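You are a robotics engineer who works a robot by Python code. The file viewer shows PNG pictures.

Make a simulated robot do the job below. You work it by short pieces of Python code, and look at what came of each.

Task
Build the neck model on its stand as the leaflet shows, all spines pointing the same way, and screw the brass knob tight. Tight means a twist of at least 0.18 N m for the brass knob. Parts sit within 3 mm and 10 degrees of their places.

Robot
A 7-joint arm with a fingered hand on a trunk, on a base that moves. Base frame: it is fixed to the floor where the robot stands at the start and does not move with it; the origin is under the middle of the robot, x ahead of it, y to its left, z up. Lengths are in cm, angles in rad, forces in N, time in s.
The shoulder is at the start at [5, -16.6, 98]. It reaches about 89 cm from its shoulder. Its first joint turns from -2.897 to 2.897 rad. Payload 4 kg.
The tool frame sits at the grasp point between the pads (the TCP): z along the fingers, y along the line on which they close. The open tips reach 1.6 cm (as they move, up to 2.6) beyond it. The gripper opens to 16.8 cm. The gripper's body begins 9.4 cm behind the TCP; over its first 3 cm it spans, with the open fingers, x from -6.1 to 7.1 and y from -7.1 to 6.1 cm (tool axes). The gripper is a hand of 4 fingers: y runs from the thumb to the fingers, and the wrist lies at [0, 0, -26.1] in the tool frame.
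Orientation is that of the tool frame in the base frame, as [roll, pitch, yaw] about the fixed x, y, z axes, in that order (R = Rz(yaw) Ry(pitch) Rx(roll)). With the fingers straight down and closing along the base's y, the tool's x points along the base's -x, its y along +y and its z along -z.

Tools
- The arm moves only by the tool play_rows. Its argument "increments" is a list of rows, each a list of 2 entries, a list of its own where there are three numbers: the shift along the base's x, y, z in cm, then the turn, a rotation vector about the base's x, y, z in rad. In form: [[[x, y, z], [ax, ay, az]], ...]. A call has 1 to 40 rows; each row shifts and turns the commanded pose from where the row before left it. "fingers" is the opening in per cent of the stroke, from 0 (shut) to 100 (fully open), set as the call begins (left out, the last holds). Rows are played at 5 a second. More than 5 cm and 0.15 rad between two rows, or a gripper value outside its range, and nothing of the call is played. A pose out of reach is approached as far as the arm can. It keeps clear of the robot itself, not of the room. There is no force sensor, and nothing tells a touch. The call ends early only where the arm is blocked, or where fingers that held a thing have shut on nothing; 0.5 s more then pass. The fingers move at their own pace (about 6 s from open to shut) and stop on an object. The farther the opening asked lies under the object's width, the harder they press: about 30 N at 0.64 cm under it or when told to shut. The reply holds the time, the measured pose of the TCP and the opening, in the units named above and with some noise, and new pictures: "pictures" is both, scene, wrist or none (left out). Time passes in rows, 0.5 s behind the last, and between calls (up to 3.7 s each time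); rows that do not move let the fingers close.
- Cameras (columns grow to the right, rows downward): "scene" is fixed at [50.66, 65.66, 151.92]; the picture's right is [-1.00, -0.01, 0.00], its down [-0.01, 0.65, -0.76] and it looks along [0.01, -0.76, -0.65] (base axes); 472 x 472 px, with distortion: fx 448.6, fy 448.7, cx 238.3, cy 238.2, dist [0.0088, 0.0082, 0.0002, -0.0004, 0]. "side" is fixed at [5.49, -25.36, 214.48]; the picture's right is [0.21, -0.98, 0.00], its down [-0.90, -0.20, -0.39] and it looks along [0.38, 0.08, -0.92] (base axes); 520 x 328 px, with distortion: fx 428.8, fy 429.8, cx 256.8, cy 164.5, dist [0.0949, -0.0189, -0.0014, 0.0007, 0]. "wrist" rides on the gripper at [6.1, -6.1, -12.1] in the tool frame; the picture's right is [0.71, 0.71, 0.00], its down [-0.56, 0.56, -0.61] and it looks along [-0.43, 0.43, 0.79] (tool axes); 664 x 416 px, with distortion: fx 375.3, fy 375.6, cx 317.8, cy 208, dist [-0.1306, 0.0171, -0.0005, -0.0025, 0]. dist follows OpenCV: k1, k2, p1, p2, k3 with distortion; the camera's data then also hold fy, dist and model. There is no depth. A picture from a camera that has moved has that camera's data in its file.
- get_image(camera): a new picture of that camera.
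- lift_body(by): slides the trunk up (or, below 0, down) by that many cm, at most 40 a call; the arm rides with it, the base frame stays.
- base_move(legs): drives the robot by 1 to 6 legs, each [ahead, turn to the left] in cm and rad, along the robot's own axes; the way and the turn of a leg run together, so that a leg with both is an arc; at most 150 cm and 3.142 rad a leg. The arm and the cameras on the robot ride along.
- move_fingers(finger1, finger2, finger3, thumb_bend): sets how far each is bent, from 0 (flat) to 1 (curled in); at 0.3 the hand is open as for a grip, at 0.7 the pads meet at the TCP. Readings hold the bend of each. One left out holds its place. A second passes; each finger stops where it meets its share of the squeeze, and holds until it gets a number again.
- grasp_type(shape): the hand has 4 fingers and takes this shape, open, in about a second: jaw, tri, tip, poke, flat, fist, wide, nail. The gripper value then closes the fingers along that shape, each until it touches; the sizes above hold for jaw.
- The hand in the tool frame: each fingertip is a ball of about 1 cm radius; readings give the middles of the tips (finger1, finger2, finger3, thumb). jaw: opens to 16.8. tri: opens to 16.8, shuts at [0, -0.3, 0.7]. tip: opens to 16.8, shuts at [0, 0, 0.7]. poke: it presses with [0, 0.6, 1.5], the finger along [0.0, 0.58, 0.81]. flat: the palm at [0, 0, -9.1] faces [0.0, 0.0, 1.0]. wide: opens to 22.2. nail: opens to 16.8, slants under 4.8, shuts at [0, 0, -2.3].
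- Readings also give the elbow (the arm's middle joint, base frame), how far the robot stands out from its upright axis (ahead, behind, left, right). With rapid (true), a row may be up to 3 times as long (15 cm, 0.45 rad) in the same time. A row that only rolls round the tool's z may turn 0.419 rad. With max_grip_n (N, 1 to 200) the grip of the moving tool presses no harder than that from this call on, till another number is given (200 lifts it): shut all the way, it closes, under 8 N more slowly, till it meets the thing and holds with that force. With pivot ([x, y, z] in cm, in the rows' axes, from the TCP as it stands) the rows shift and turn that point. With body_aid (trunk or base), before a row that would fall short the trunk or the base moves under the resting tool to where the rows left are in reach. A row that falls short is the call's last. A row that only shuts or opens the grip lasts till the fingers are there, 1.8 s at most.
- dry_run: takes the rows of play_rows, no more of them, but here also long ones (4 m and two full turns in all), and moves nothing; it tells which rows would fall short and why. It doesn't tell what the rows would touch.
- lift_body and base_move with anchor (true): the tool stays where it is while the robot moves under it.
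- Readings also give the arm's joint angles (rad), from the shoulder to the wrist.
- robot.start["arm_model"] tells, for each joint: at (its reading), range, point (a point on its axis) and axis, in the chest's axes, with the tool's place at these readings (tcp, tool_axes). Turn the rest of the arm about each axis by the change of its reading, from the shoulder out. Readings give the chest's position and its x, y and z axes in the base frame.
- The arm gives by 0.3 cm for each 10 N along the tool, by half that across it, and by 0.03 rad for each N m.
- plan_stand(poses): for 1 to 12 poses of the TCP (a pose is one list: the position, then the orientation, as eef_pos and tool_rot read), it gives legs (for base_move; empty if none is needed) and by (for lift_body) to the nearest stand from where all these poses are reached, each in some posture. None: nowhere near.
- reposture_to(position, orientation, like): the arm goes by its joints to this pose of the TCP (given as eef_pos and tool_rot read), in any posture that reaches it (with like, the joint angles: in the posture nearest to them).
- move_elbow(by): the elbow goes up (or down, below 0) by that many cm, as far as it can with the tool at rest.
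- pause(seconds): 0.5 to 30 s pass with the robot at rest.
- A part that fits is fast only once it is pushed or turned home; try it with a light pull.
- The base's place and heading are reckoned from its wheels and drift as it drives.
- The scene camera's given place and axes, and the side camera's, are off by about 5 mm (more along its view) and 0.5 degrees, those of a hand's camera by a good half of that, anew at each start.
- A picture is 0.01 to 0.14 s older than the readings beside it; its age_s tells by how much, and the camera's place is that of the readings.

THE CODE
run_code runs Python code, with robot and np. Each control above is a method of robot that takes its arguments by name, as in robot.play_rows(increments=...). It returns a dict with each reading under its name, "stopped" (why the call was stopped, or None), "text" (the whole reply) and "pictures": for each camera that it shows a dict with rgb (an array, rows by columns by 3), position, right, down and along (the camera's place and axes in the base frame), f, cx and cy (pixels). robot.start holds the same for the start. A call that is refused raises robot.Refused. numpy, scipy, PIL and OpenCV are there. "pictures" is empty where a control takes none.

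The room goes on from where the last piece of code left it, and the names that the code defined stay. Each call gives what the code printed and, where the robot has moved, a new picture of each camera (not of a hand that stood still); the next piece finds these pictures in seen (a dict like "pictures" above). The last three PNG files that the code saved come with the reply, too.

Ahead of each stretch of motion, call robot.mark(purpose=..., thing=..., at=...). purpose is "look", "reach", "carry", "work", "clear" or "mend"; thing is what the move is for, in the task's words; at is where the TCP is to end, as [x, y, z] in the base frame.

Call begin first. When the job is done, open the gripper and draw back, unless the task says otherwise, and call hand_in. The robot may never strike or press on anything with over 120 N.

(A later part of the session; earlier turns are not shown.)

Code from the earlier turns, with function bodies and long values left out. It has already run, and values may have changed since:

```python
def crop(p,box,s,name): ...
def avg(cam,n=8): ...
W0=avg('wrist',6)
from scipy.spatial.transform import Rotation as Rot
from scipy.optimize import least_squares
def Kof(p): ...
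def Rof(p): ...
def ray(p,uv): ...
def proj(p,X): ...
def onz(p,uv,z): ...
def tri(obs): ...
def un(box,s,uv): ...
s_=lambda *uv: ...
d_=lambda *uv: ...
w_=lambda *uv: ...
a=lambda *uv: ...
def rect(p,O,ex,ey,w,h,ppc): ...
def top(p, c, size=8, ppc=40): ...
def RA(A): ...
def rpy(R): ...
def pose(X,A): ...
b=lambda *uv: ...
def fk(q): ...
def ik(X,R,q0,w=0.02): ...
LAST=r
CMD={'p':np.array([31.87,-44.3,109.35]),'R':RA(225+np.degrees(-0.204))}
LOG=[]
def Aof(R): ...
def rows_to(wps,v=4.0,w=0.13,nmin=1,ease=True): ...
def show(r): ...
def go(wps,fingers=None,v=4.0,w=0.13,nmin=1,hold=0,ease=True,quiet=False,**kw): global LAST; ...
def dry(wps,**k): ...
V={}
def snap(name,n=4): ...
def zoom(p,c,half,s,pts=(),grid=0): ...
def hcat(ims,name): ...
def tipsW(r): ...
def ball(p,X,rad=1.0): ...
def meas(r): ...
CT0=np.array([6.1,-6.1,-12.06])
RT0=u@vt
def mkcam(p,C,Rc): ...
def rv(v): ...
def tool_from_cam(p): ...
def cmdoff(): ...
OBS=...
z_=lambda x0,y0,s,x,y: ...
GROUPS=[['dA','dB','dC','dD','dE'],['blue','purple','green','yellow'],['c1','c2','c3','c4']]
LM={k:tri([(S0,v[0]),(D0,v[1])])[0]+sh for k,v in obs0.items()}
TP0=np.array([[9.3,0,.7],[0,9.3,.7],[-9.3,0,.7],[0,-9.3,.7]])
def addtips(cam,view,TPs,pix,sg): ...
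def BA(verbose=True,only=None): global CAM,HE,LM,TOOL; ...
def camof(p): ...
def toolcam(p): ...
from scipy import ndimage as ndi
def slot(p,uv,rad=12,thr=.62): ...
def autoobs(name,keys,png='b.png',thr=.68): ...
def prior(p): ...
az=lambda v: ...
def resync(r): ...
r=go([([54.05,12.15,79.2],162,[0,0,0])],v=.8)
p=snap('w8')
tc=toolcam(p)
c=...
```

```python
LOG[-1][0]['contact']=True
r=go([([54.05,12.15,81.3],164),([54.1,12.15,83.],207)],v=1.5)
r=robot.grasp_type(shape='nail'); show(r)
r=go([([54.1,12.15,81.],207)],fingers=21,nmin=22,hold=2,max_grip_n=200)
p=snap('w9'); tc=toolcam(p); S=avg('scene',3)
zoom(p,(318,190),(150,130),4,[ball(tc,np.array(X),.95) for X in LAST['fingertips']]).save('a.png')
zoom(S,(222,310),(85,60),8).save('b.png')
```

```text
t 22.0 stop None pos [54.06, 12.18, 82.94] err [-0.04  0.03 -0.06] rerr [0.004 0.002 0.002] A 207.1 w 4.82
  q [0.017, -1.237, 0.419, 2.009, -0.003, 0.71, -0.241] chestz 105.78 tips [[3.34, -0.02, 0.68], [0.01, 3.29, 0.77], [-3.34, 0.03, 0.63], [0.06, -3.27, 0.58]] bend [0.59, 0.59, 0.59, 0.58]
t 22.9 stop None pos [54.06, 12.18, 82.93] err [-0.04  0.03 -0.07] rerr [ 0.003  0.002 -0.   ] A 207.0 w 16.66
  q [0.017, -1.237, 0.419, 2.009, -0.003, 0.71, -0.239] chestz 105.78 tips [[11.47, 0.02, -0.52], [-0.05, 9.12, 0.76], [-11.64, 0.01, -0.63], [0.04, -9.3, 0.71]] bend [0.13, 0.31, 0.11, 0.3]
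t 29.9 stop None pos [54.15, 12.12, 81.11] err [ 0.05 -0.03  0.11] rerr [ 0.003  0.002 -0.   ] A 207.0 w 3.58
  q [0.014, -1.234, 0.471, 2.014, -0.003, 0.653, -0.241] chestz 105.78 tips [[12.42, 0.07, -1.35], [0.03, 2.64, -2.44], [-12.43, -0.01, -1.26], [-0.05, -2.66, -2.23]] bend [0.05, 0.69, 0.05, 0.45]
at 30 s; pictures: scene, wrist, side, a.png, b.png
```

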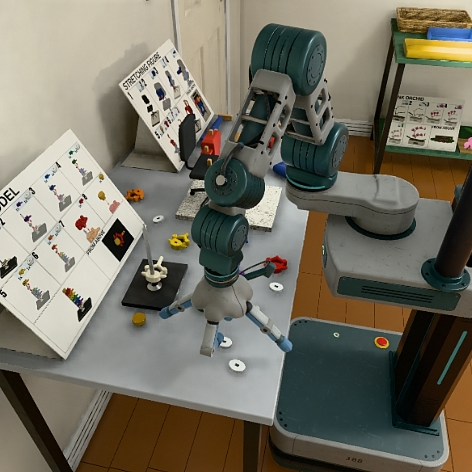

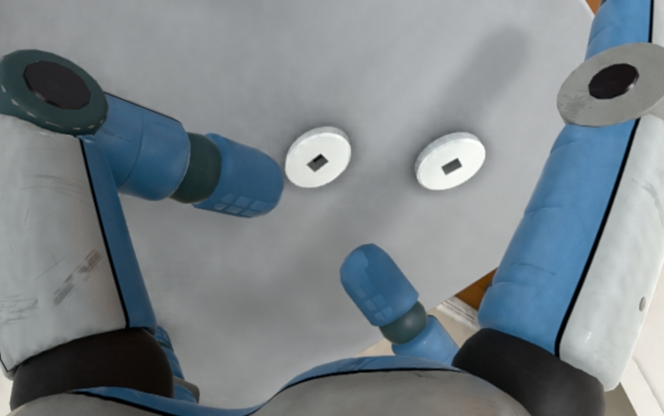

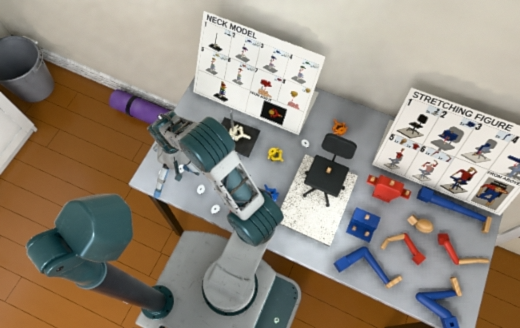

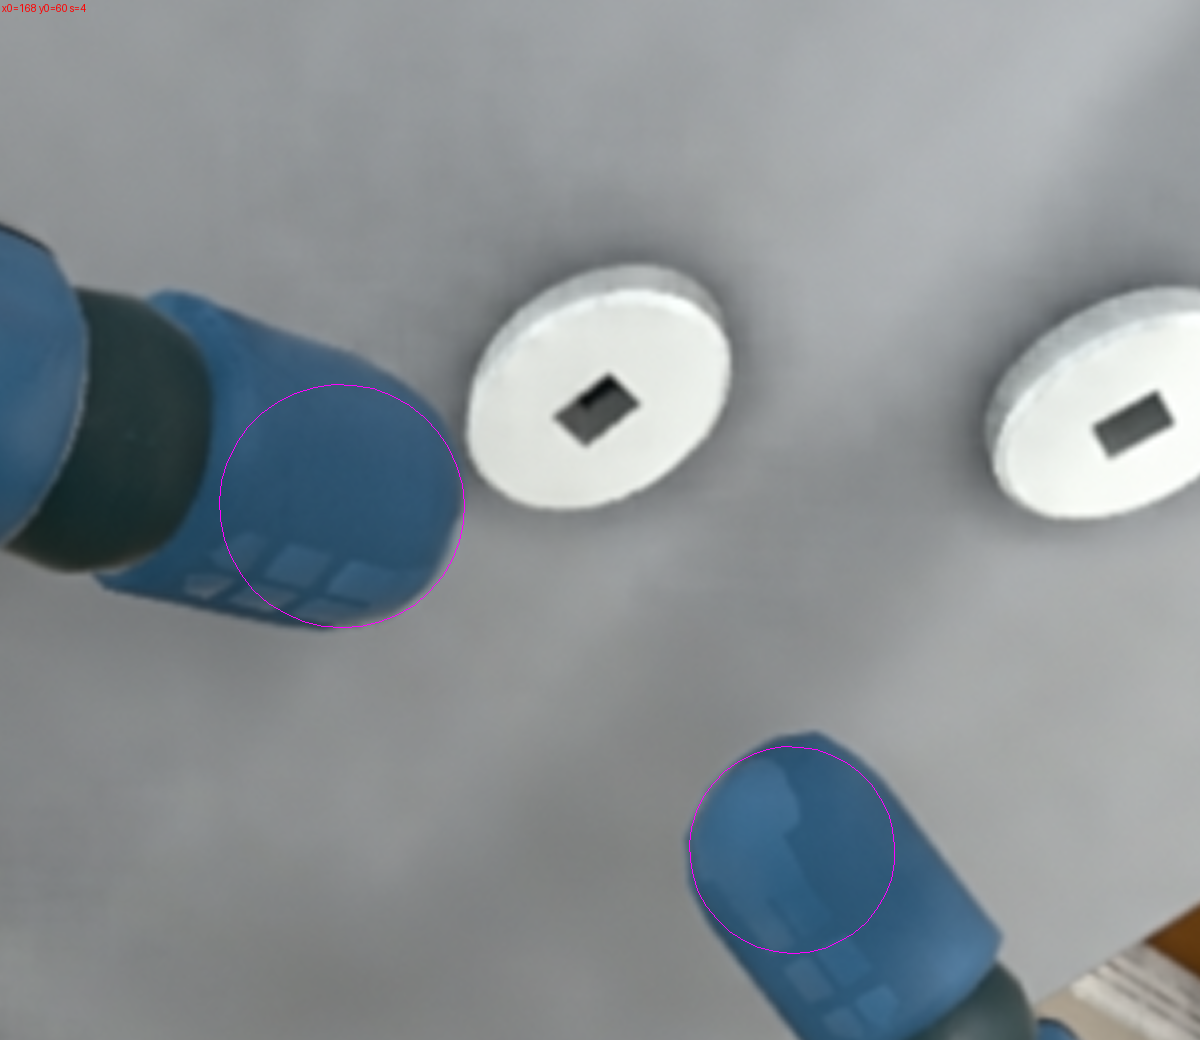

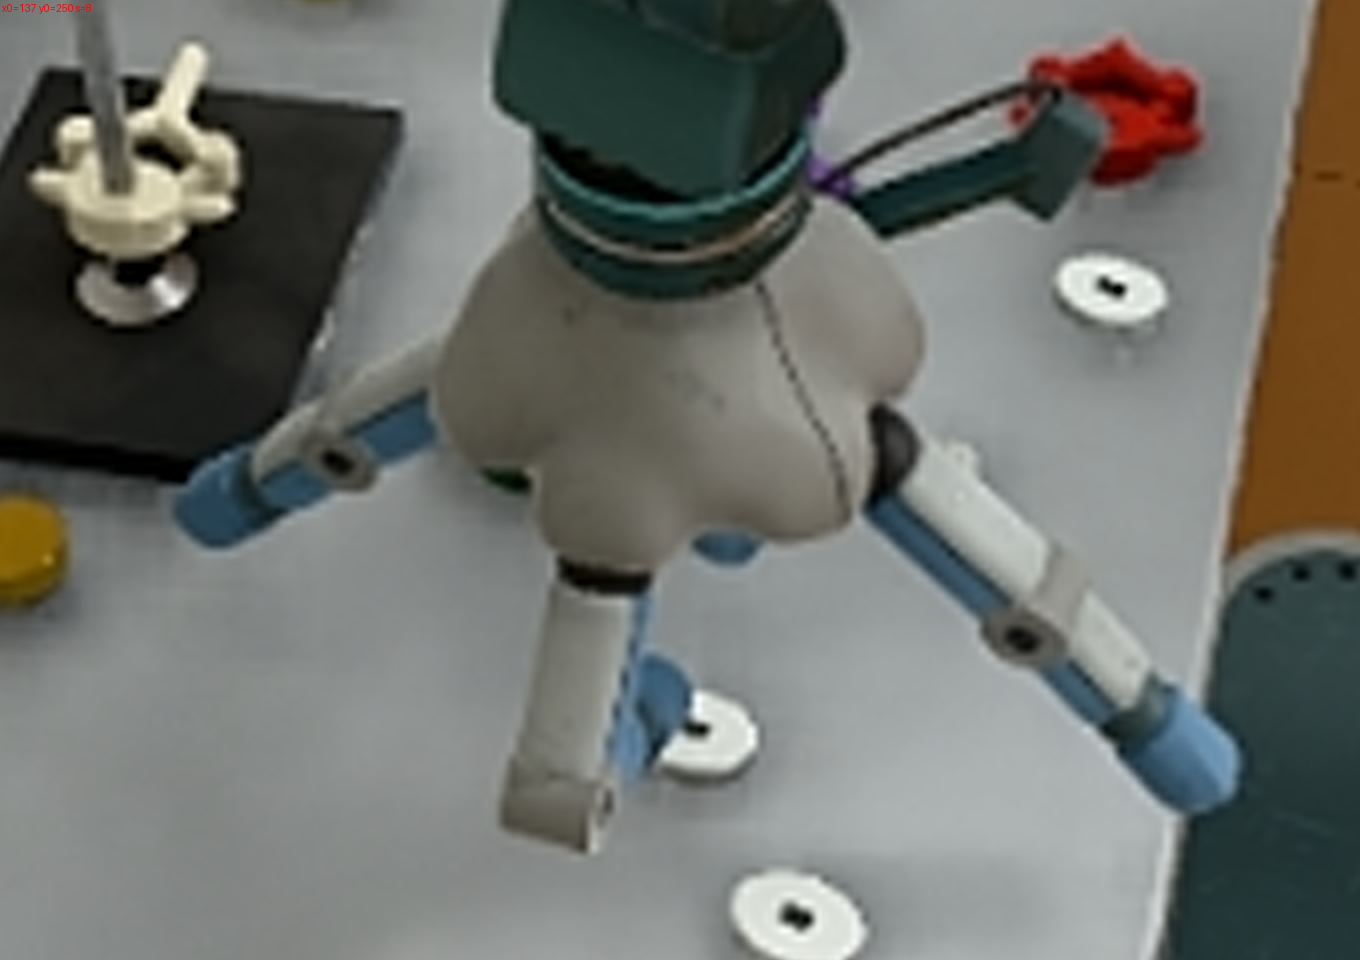

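```python
p=V['w9']; c=camof(p); uv=slot(p,(317,162),16,.68); X=onz(c,uv,78.85); t,R=prior(p)
print(X,t,R.T@(X-t), onz(c,slot(p,(451,166),16,.68),78.85),LM['dD'])
d=X-t
r=go([([54.1+d[0],12.15+d[1],77.25],207)],v=1.2)
LOG[-1][0]['contact']=True
p=snap('w10'); tc=toolcam(p); S=avg('scene',3)
zoom(p,(318,190),(150,130),4,[ball(tc,np.array(X),.95) for X in LAST['fingertips']]).save('a.png')
```

```text
[54.12  12.208 78.85 ] [54.141 12.171 81.089] [0.025 0.022 2.239] [51.503 17.594 78.85 ] [51.551 17.578 78.822]
t 31.6 stop None pos [54.01, 12.19, 77.38] err [-0.07  0.    0.13] rerr [ 0.002 -0.002 -0.001] A 206.9 w 3.58
  q [0.005, -1.227, 0.572, 2.018, 0.0, 0.548, -0.239] chestz 105.79 tips [[12.5, -0.05, -1.27], [0.03, 2.64, -2.44], [-12.52, 0.05, -1.24], [-0.05, -2.66, -2.23]] bend [0.04, 0.69, 0.04, 0.45]
at 32 s; pictures: scene, wrist, side, a.png
```

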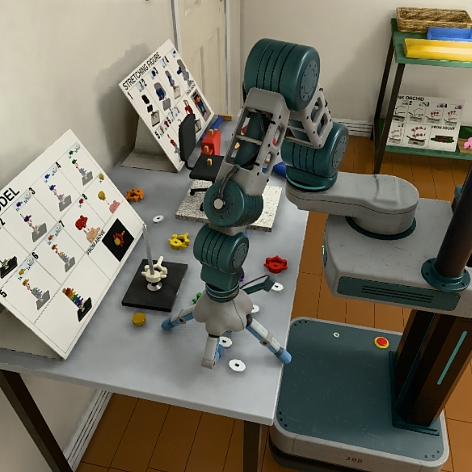

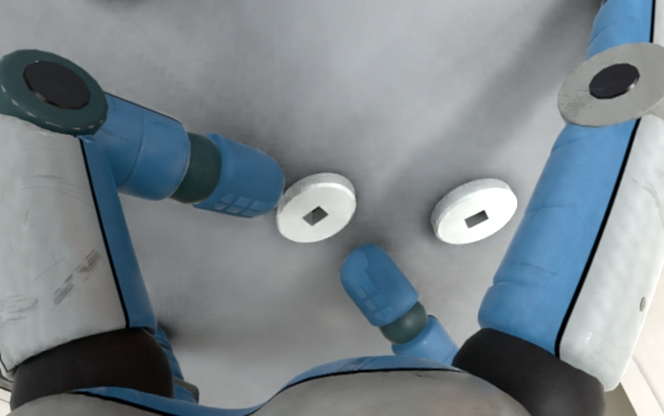

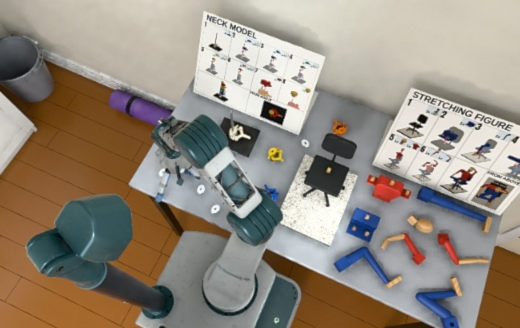

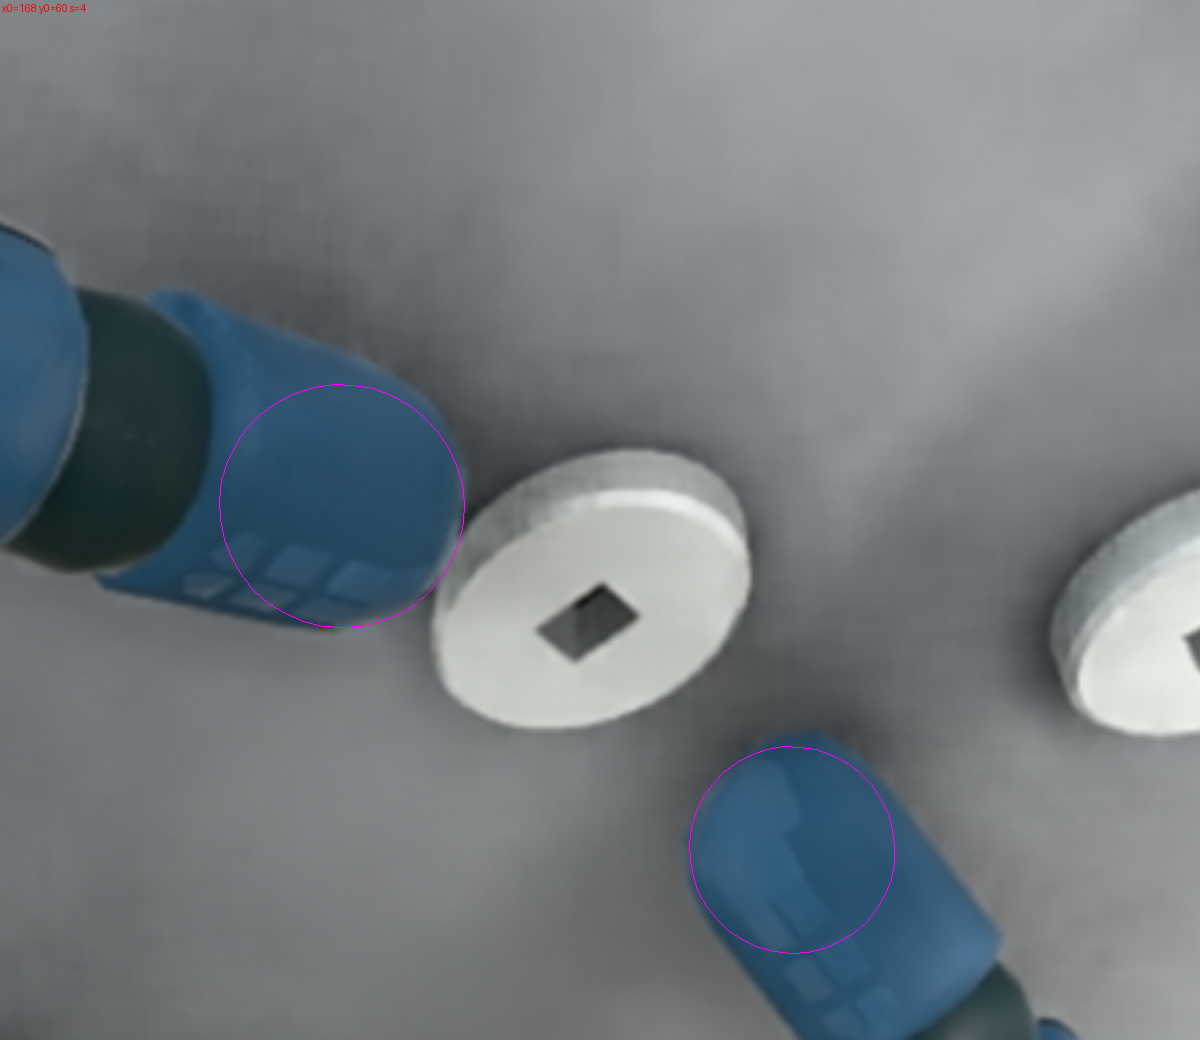

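```python
for v,uvs in (('w9',[(317,162),(451,166)]),('w10',[(315,215),(476,219)]),('w8',[(316,181),(440,84)])):
    p=V[v];p['contact']=True;c=camof(p);t,R=prior(p); U=[slot(p,u,20,.7) for u in uvs]
    OBS[v]={'dC2':U[0],'dD':U[1]}
    X=[onz(c,u,78.82) for u in U]; print(v,t,tool_from_cam(p)[0],X,np.linalg.norm(X[0]-X[1]))
LM['dC2']=X[0]; GROUPS[0].append('dC2')
BA(only=['w8','w9','w10','dC2','tip'])
for v in ('w8','w9','w10'): print(TOOL[v][0])
tc=toolcam(W0)
hcat([zoom(W0,(188,295),40,8,[ball(tc,X,.95) for X in TP0]),zoom(W0,(444,295),40,8,[ball(tc,X,.95) for X in TP0])],'a.png')
t,R=TOOL['w10'];TW=t+np.array(LAST['fingertips'])@R.T
zoom(S,(226,335),(75,45),10,[ball(CAM['S'],X,.95) for X in TW]).save('b.png')
```

```text
w9 [54.158 12.171 81.106] [54.167 12.222 81.102] [array([54.165, 12.221, 78.82 ]), array([51.538, 17.624, 78.82 ])] 6.008357063026676
w10 [54.04  12.197 77.447] [54.069 12.205 77.514] [array([54.054, 12.189, 78.82 ]), array([51.444, 17.576, 78.82 ])] 5.986692509350441
w8 [54.095 12.149 79.745] [54.101 12.288 79.76 ] [array([54.189, 12.148, 78.82 ]), array([51.573, 17.553, 78.82 ])] 6.005310052853434
cost 35.5 282 129 HE [ 0.078  0.073  0.251 -0.002 -0.01  -0.003] sd [0.052 0.046 0.083 0.001 0.002 0.002]
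w9 [-0.011 -0.024 -0.021 -0.     0.    -0.   ] max dC2 0.08
w10 [ 0.065 -0.007  0.025  0.     0.    -0.   ] max dC2 0.05
w8 [-0.029  0.011 -0.012 -0.    -0.     0.   ] max dD 0.05
tip [69.959 -2.466 96.849] [0.091 0.067 0.103]
dC2 [54.113 12.159 78.857] [0.047 0.038 0.081]
[54.067 12.161 79.733]
[54.148 12.147 81.085]
[54.105 12.19  77.472]
at 32 s; pictures: a.png, b.png
```

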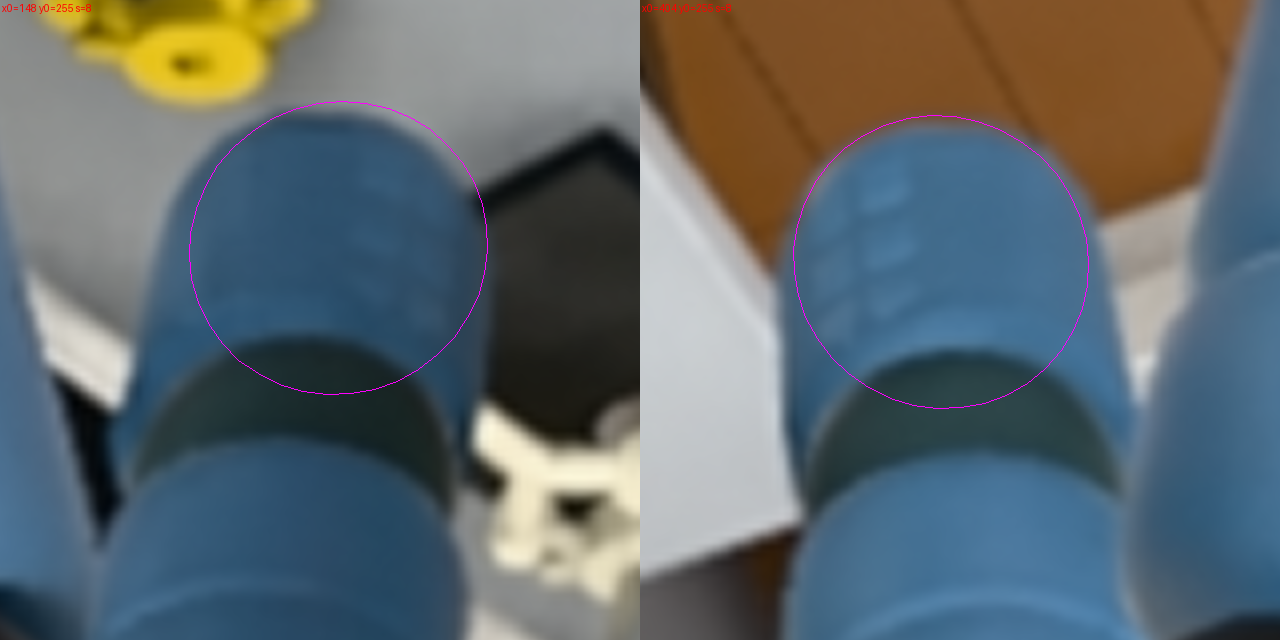

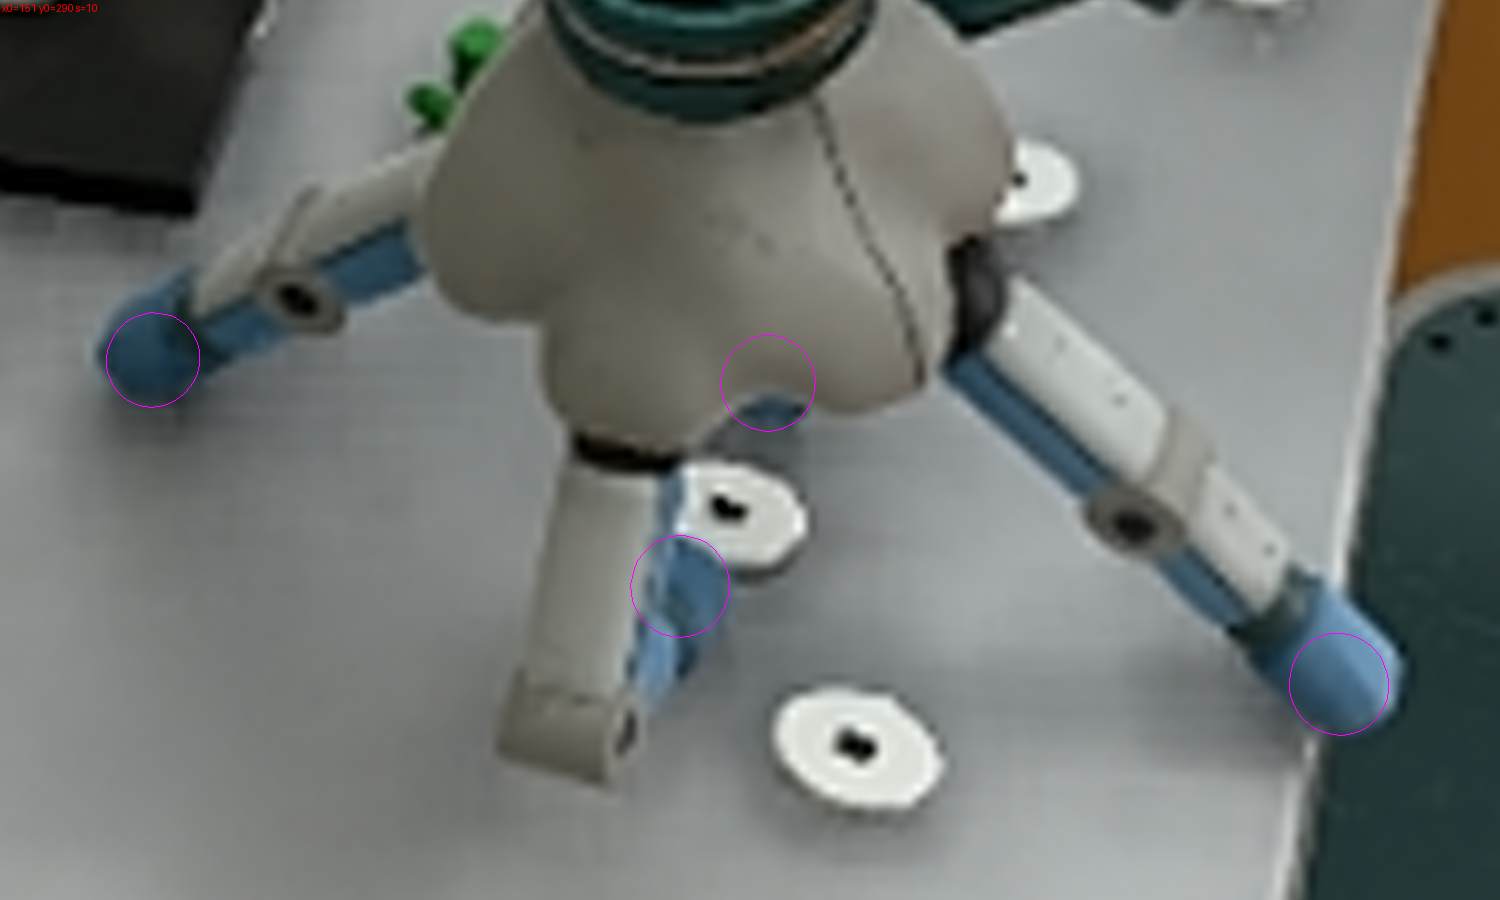

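```python
r=robot.move_fingers(finger1=0,finger3=0); show(r)
r=go([([54.08,12.19,76.7],207)],v=.5)
LOG[-1][0]['contact']=True
p=snap('w11'); p['contact']=True; tc=toolcam(p); S=avg('scene',3)
zoom(p,(318,190),(150,130),4,[ball(tc,np.array(X),.95) for X in LAST['fingertips']]).save('a.png')
def locate(p,obs):
    t0,R0_=prior(p)
    def cam(x):
        t=t0+x[:3];R=rv(x[3:])@R0_; return t,R,mkcam(p,t+R@(CT0+HE[:3]),RT0@rv(HE[3:]).T@R.T)
    f=lambda x: np.r_[x[:3]/.06,x[3:]/.0012,np.concatenate([(proj(cam(x)[2],X)-uv)/.25 for X,uv in obs])]
    s=least_squares(f,np.zeros(6)); return cam(s.x)
c=camof(p); t,R,c=locate(p,[(LM[k],slot(p,proj(c,LM[k]),20,.7)) for k in ('dC2','dD')]); print(t)
```

```text
t 33.0 stop None pos [54.21, 12.17, 77.42] err [ 0.13 -0.02  0.17] rerr [ 0.002 -0.002 -0.001] A 206.9 w 11.41
  q [0.007, -1.227, 0.572, 2.018, 0.002, 0.548, -0.241] chestz 105.78 tips [[12.66, 0.02, -1.33], [0.03, 2.64, -2.44], [-12.45, -0.07, -1.47], [-0.05, -2.66, -2.23]] bend [0.0, 0.69, 0.01, 0.45]
t 33.9 stop None pos [54.17, 12.3, 77.04] err [0.09 0.11 0.34] rerr [-0.002 -0.019 -0.001] A 206.9 w 11.68
  q [0.002, -1.234, 0.583, 2.021, 0.017, 0.529, -0.236] chestz 105.79 tips [[12.95, 0.0, -1.71], [0.03, 2.64, -2.44], [-12.57, -0.02, -1.51], [-0.05, -2.66, -2.23]] bend [0.0, 0.69, 0.0, 0.45]
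[54.187 12.227 76.997]
at 34 s; pictures: scene, wrist, side, a.png
```

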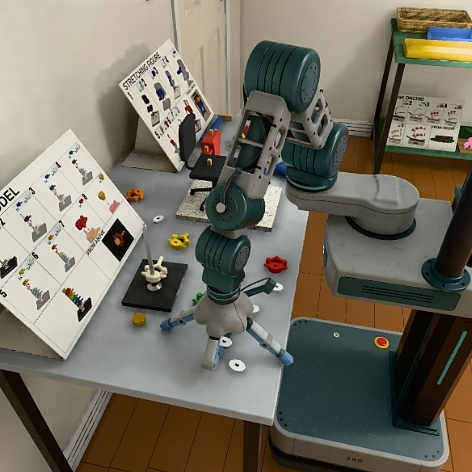

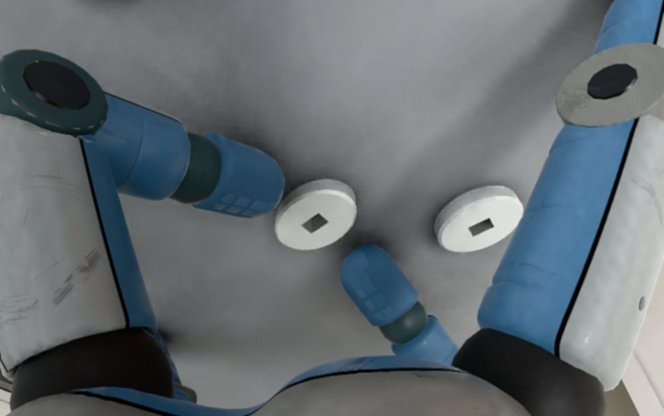

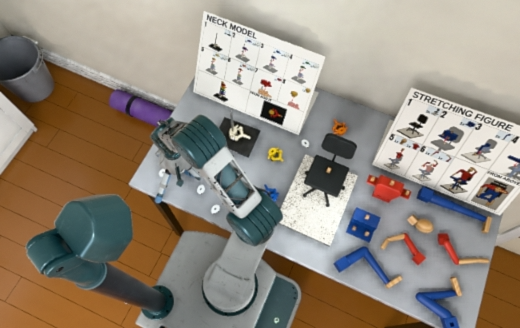

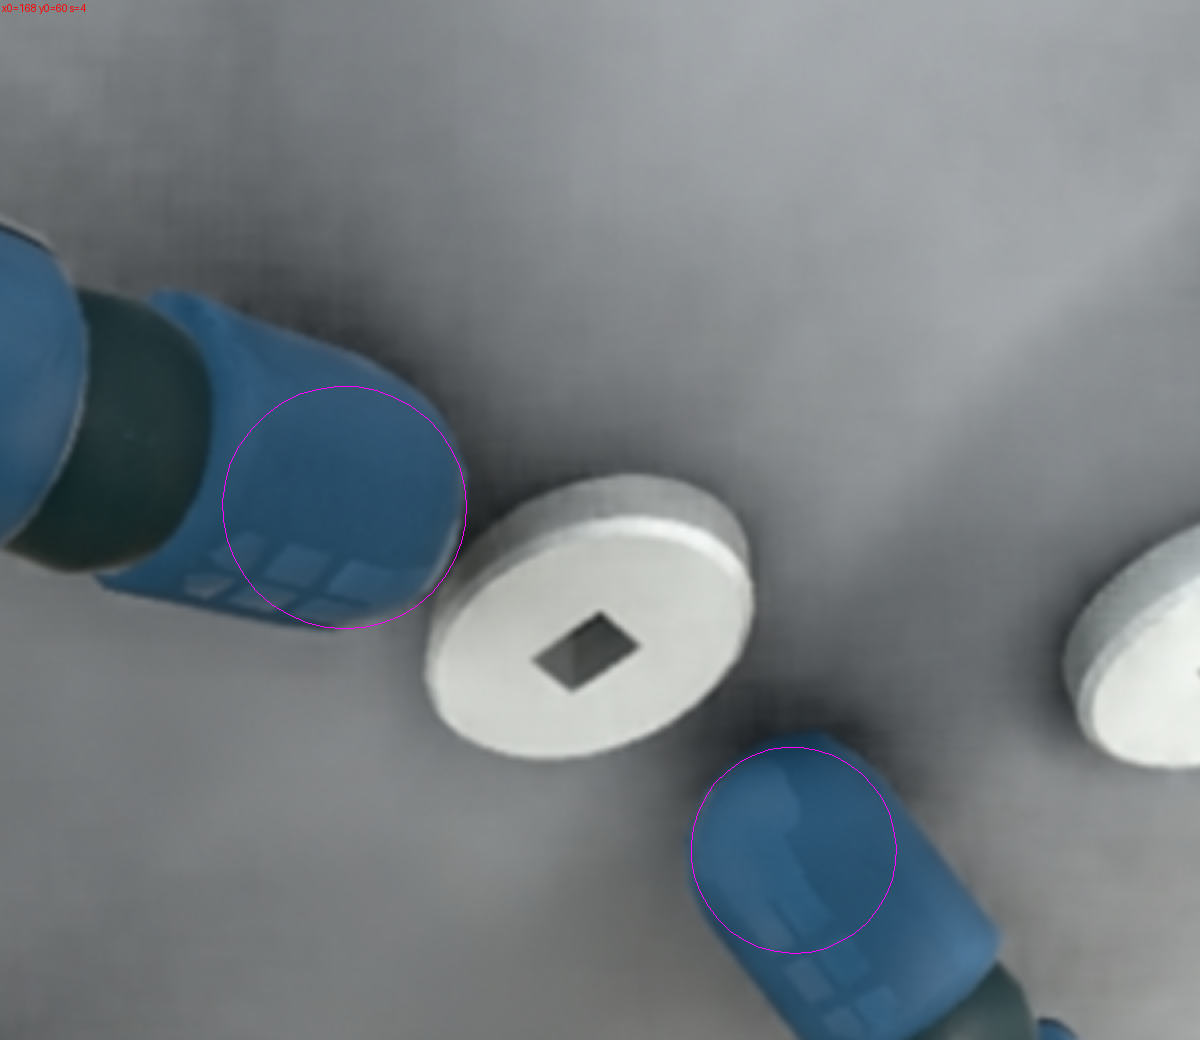

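```python
r=go([([54.08,12.17,77.2],207)],v=.5,fingers=16.5,hold=1,max_grip_n=5)
LOG[-1][0]['contact']=True
def look(name,png='a.png',c=(318,200),half=(140,110),s=4,balls=True):
    p=snap(name); tc=toolcam(p)
    zoom(p,c,half,s,[ball(tc,np.array(X),.95) for X in LAST['fingertips']] if balls else []).save(png); return p
p=look('w12')
```

```text
t 35.1 stop None pos [54.11, 12.2, 77.53] err [0.03 0.03 0.33] rerr [ 0.005 -0.007  0.002] A 207.1 w 2.94
  q [0.005, -1.227, 0.569, 2.019, 0.002, 0.55, -0.241] chestz 105.79 tips [[12.31, -0.01, -1.18], [0.03, 2.2, -2.67], [-12.15, -0.04, -1.14], [0.01, -2.24, -2.53]] bend [0.05, 0.72, 0.06, 0.46]
at 35 s; pictures: scene, wrist, side, a.png
```

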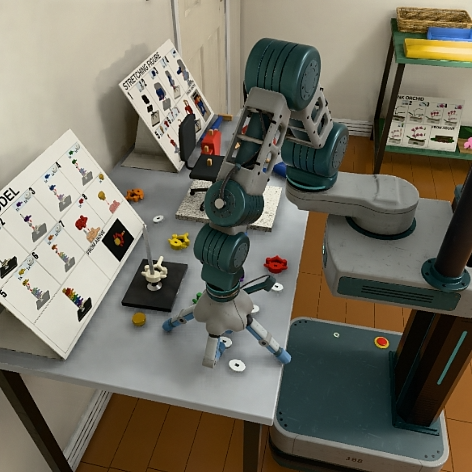

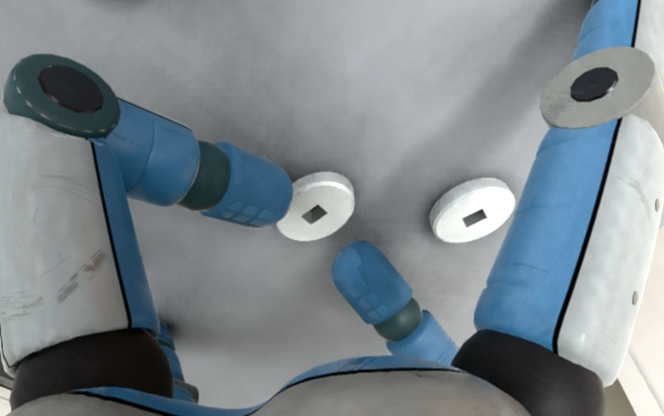

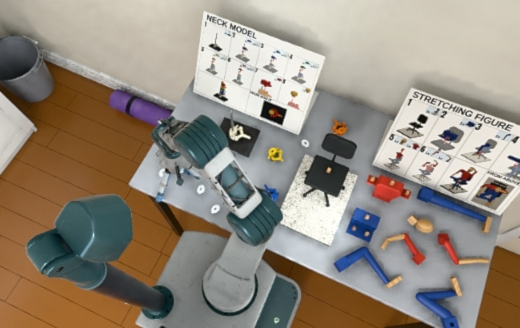

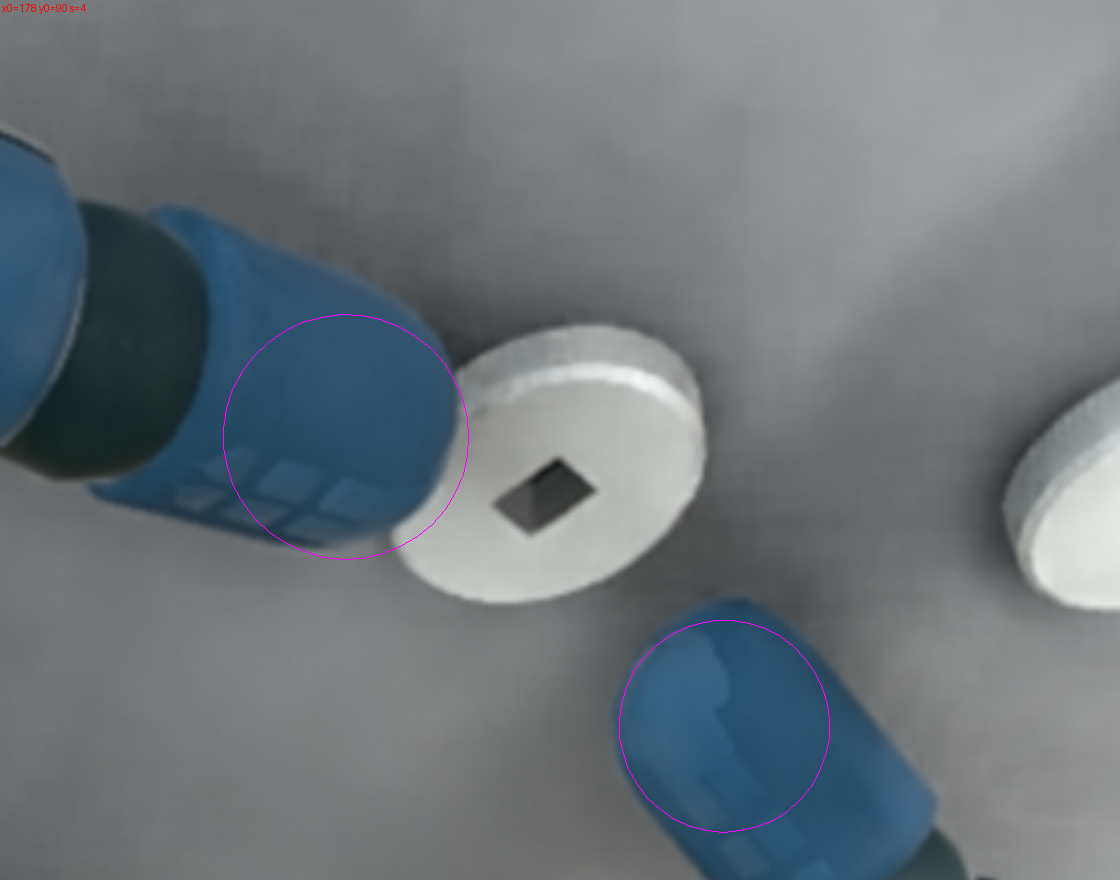

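```python
r=robot.move_fingers(finger1=0,finger2=.7,finger3=0,thumb_bend=.7); LAST=r; show(r)
p=look('w13')
```

```text
t 36.4 stop None pos [54.13, 12.08, 77.36] err [ 0.05 -0.09  0.16] rerr [ 0.005 -0.    -0.   ] A 207.0 w 11.24
  q [0.005, -1.225, 0.574, 2.018, -0.002, 0.546, -0.243] chestz 105.78 tips [[12.54, 0.03, -1.55], [-0.03, 1.92, -2.4], [-12.57, 0.04, -1.46], [-0.06, -1.56, -2.13]] bend [0.0, 0.73, 0.0, 0.54]
at 36 s; pictures: scene, wrist, side, a.png
```

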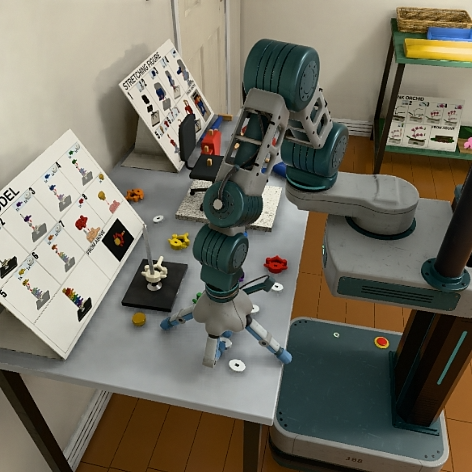

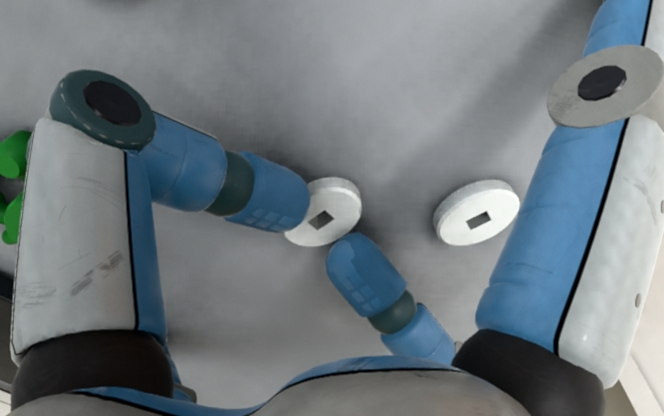

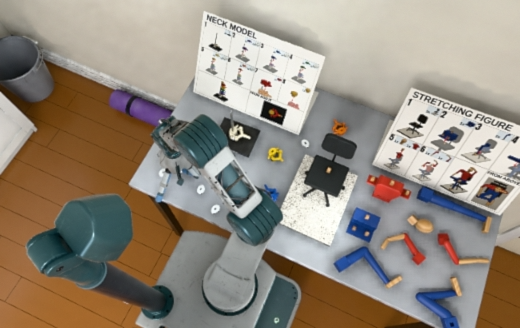

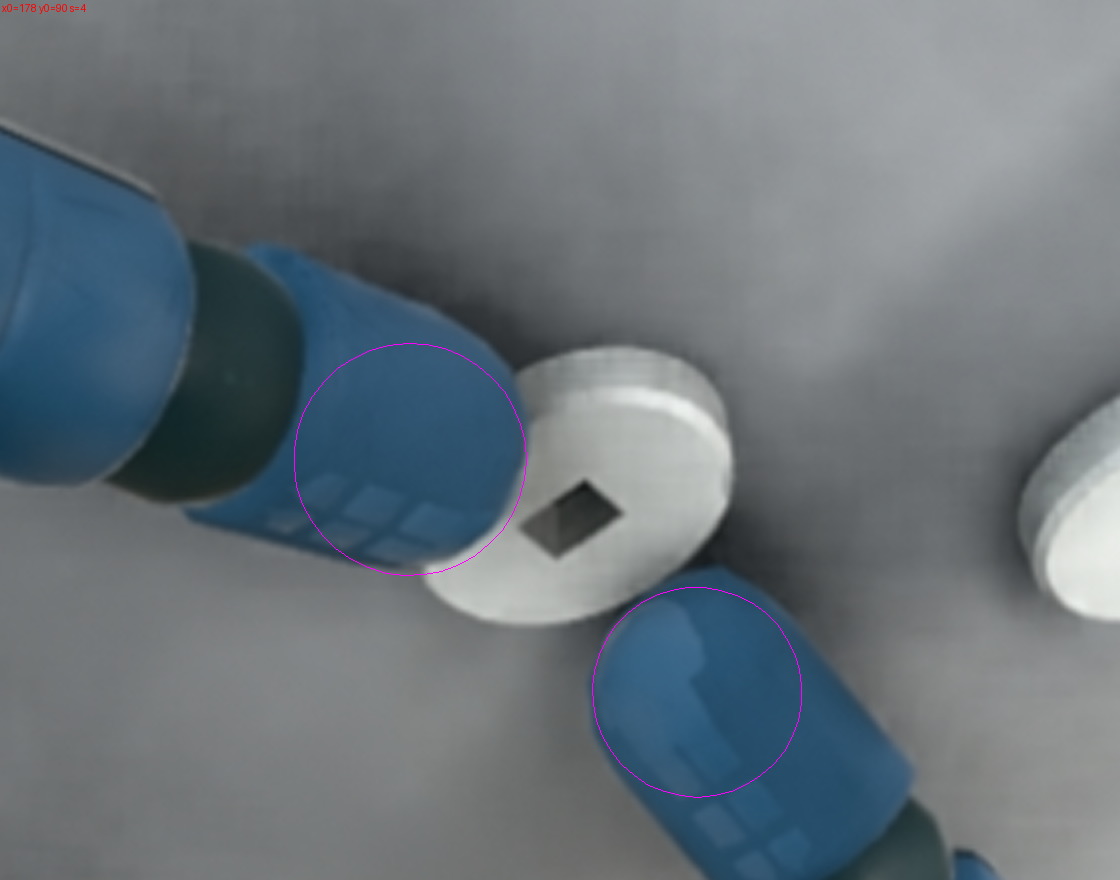

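```python
r=go([([54.08,12.17,78.8],207)],v=.8)
p=look('w14')
```

```text
t 37.4 stop None pos [54.08, 12.09, 78.84] err [ 0.   -0.08  0.04] rerr [ 0.005  0.001 -0.   ] A 207.0 w 11.01
  q [0.007, -1.223, 0.531, 2.019, -0.003, 0.588, -0.243] chestz 105.78 tips [[12.38, -0.06, -1.21], [-0.01, 2.02, -1.92], [-12.54, -0.02, -1.42], [-0.01, -1.21, -1.58]] bend [0.04, 0.72, 0.0, 0.58]
at 37 s; pictures: scene, wrist, side, a.png
```

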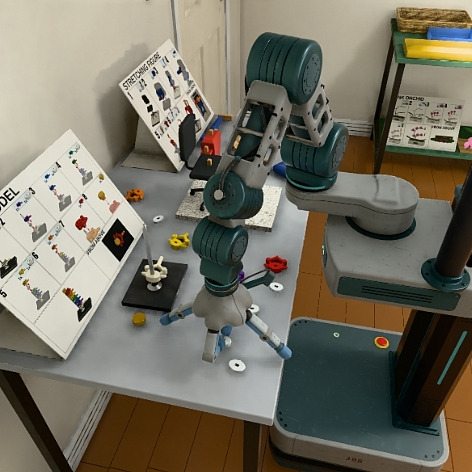

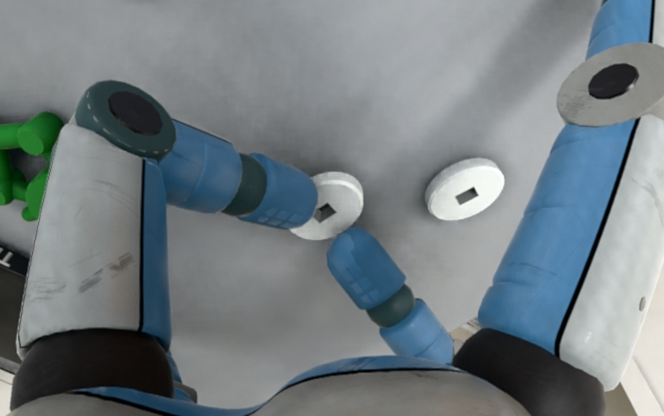

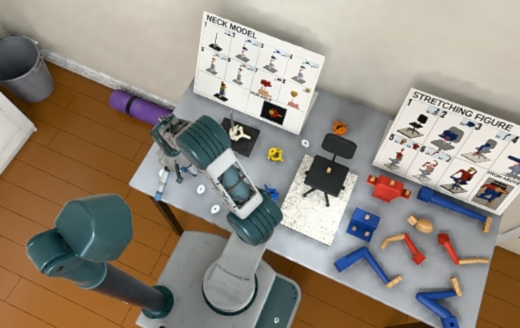

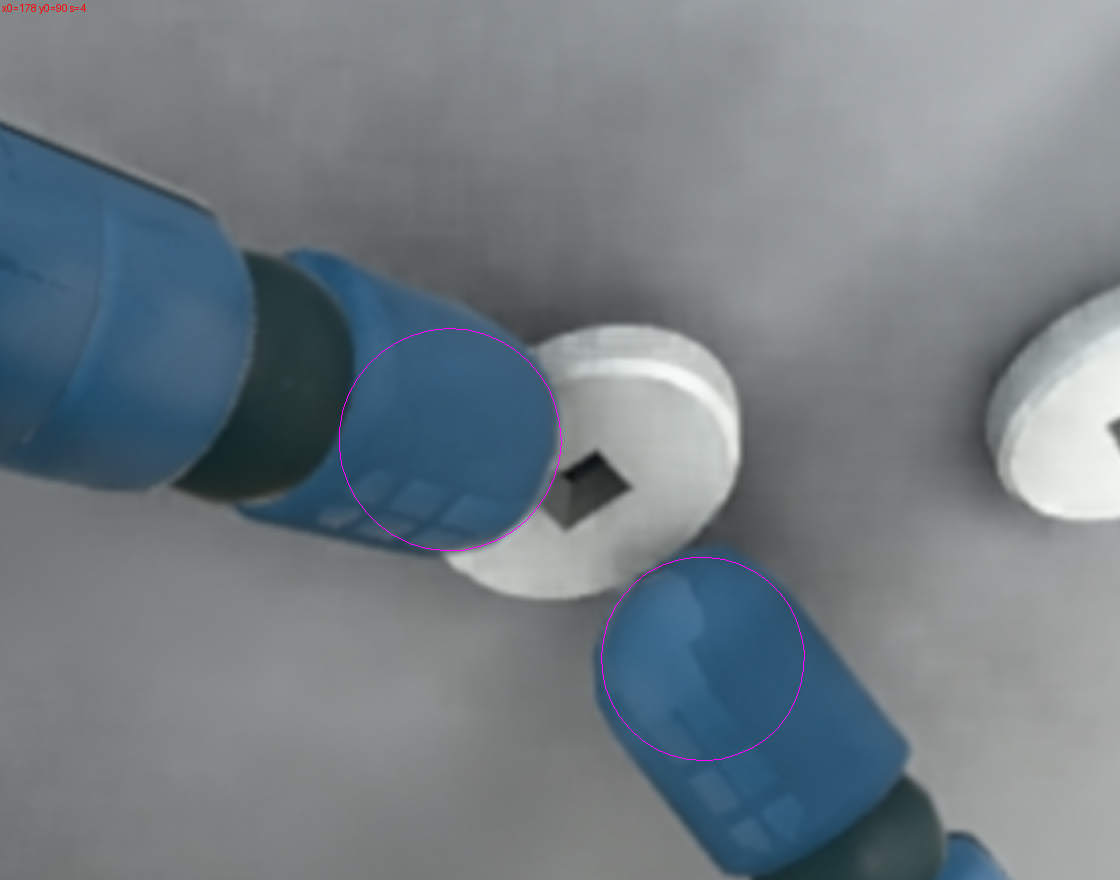

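```python
p2=look('w15',balls=False)
print(np.abs(p2['f32']-V['w14']['f32'])[160:280,250:400].mean())
def gray(p): return p['f32']@np.array([.3,.59,.11])
def samp(img,uv): return ndi.map_coordinates(img,[uv[...,1],uv[...,0]],order=1,mode='nearest')
def ell(a,b,n=60,z=0,c=(0,0)):
    t=np.linspace(0,2*np.pi,n+1); return np.stack([c[0]+a*np.cos(t),c[1]+b*np.sin(t),z+0*t],1)
def rectl(a,b,z=0): return np.array([[a,b,z],[-a,b,z],[-a,-b,z],[a,-b,z],[a,b,z]],float)
# true shape of the disc from a view on the table
c=CAM['w10']; X=LM['dC2']; Rd=rv([0,0,np.radians(160.5)])
zoom(V['w10'],(316,208),50,10,[proj(c,X+m@Rd.T) for m in (ell(1.55,1.1),ell(1.65,1.2,z=-.1),ell(1.65,1.2,z=-.7),rectl(.42,.27))]).save('b.png')
```

```text
7.269023148148148
at 37 s; pictures: a.png, b.png
```

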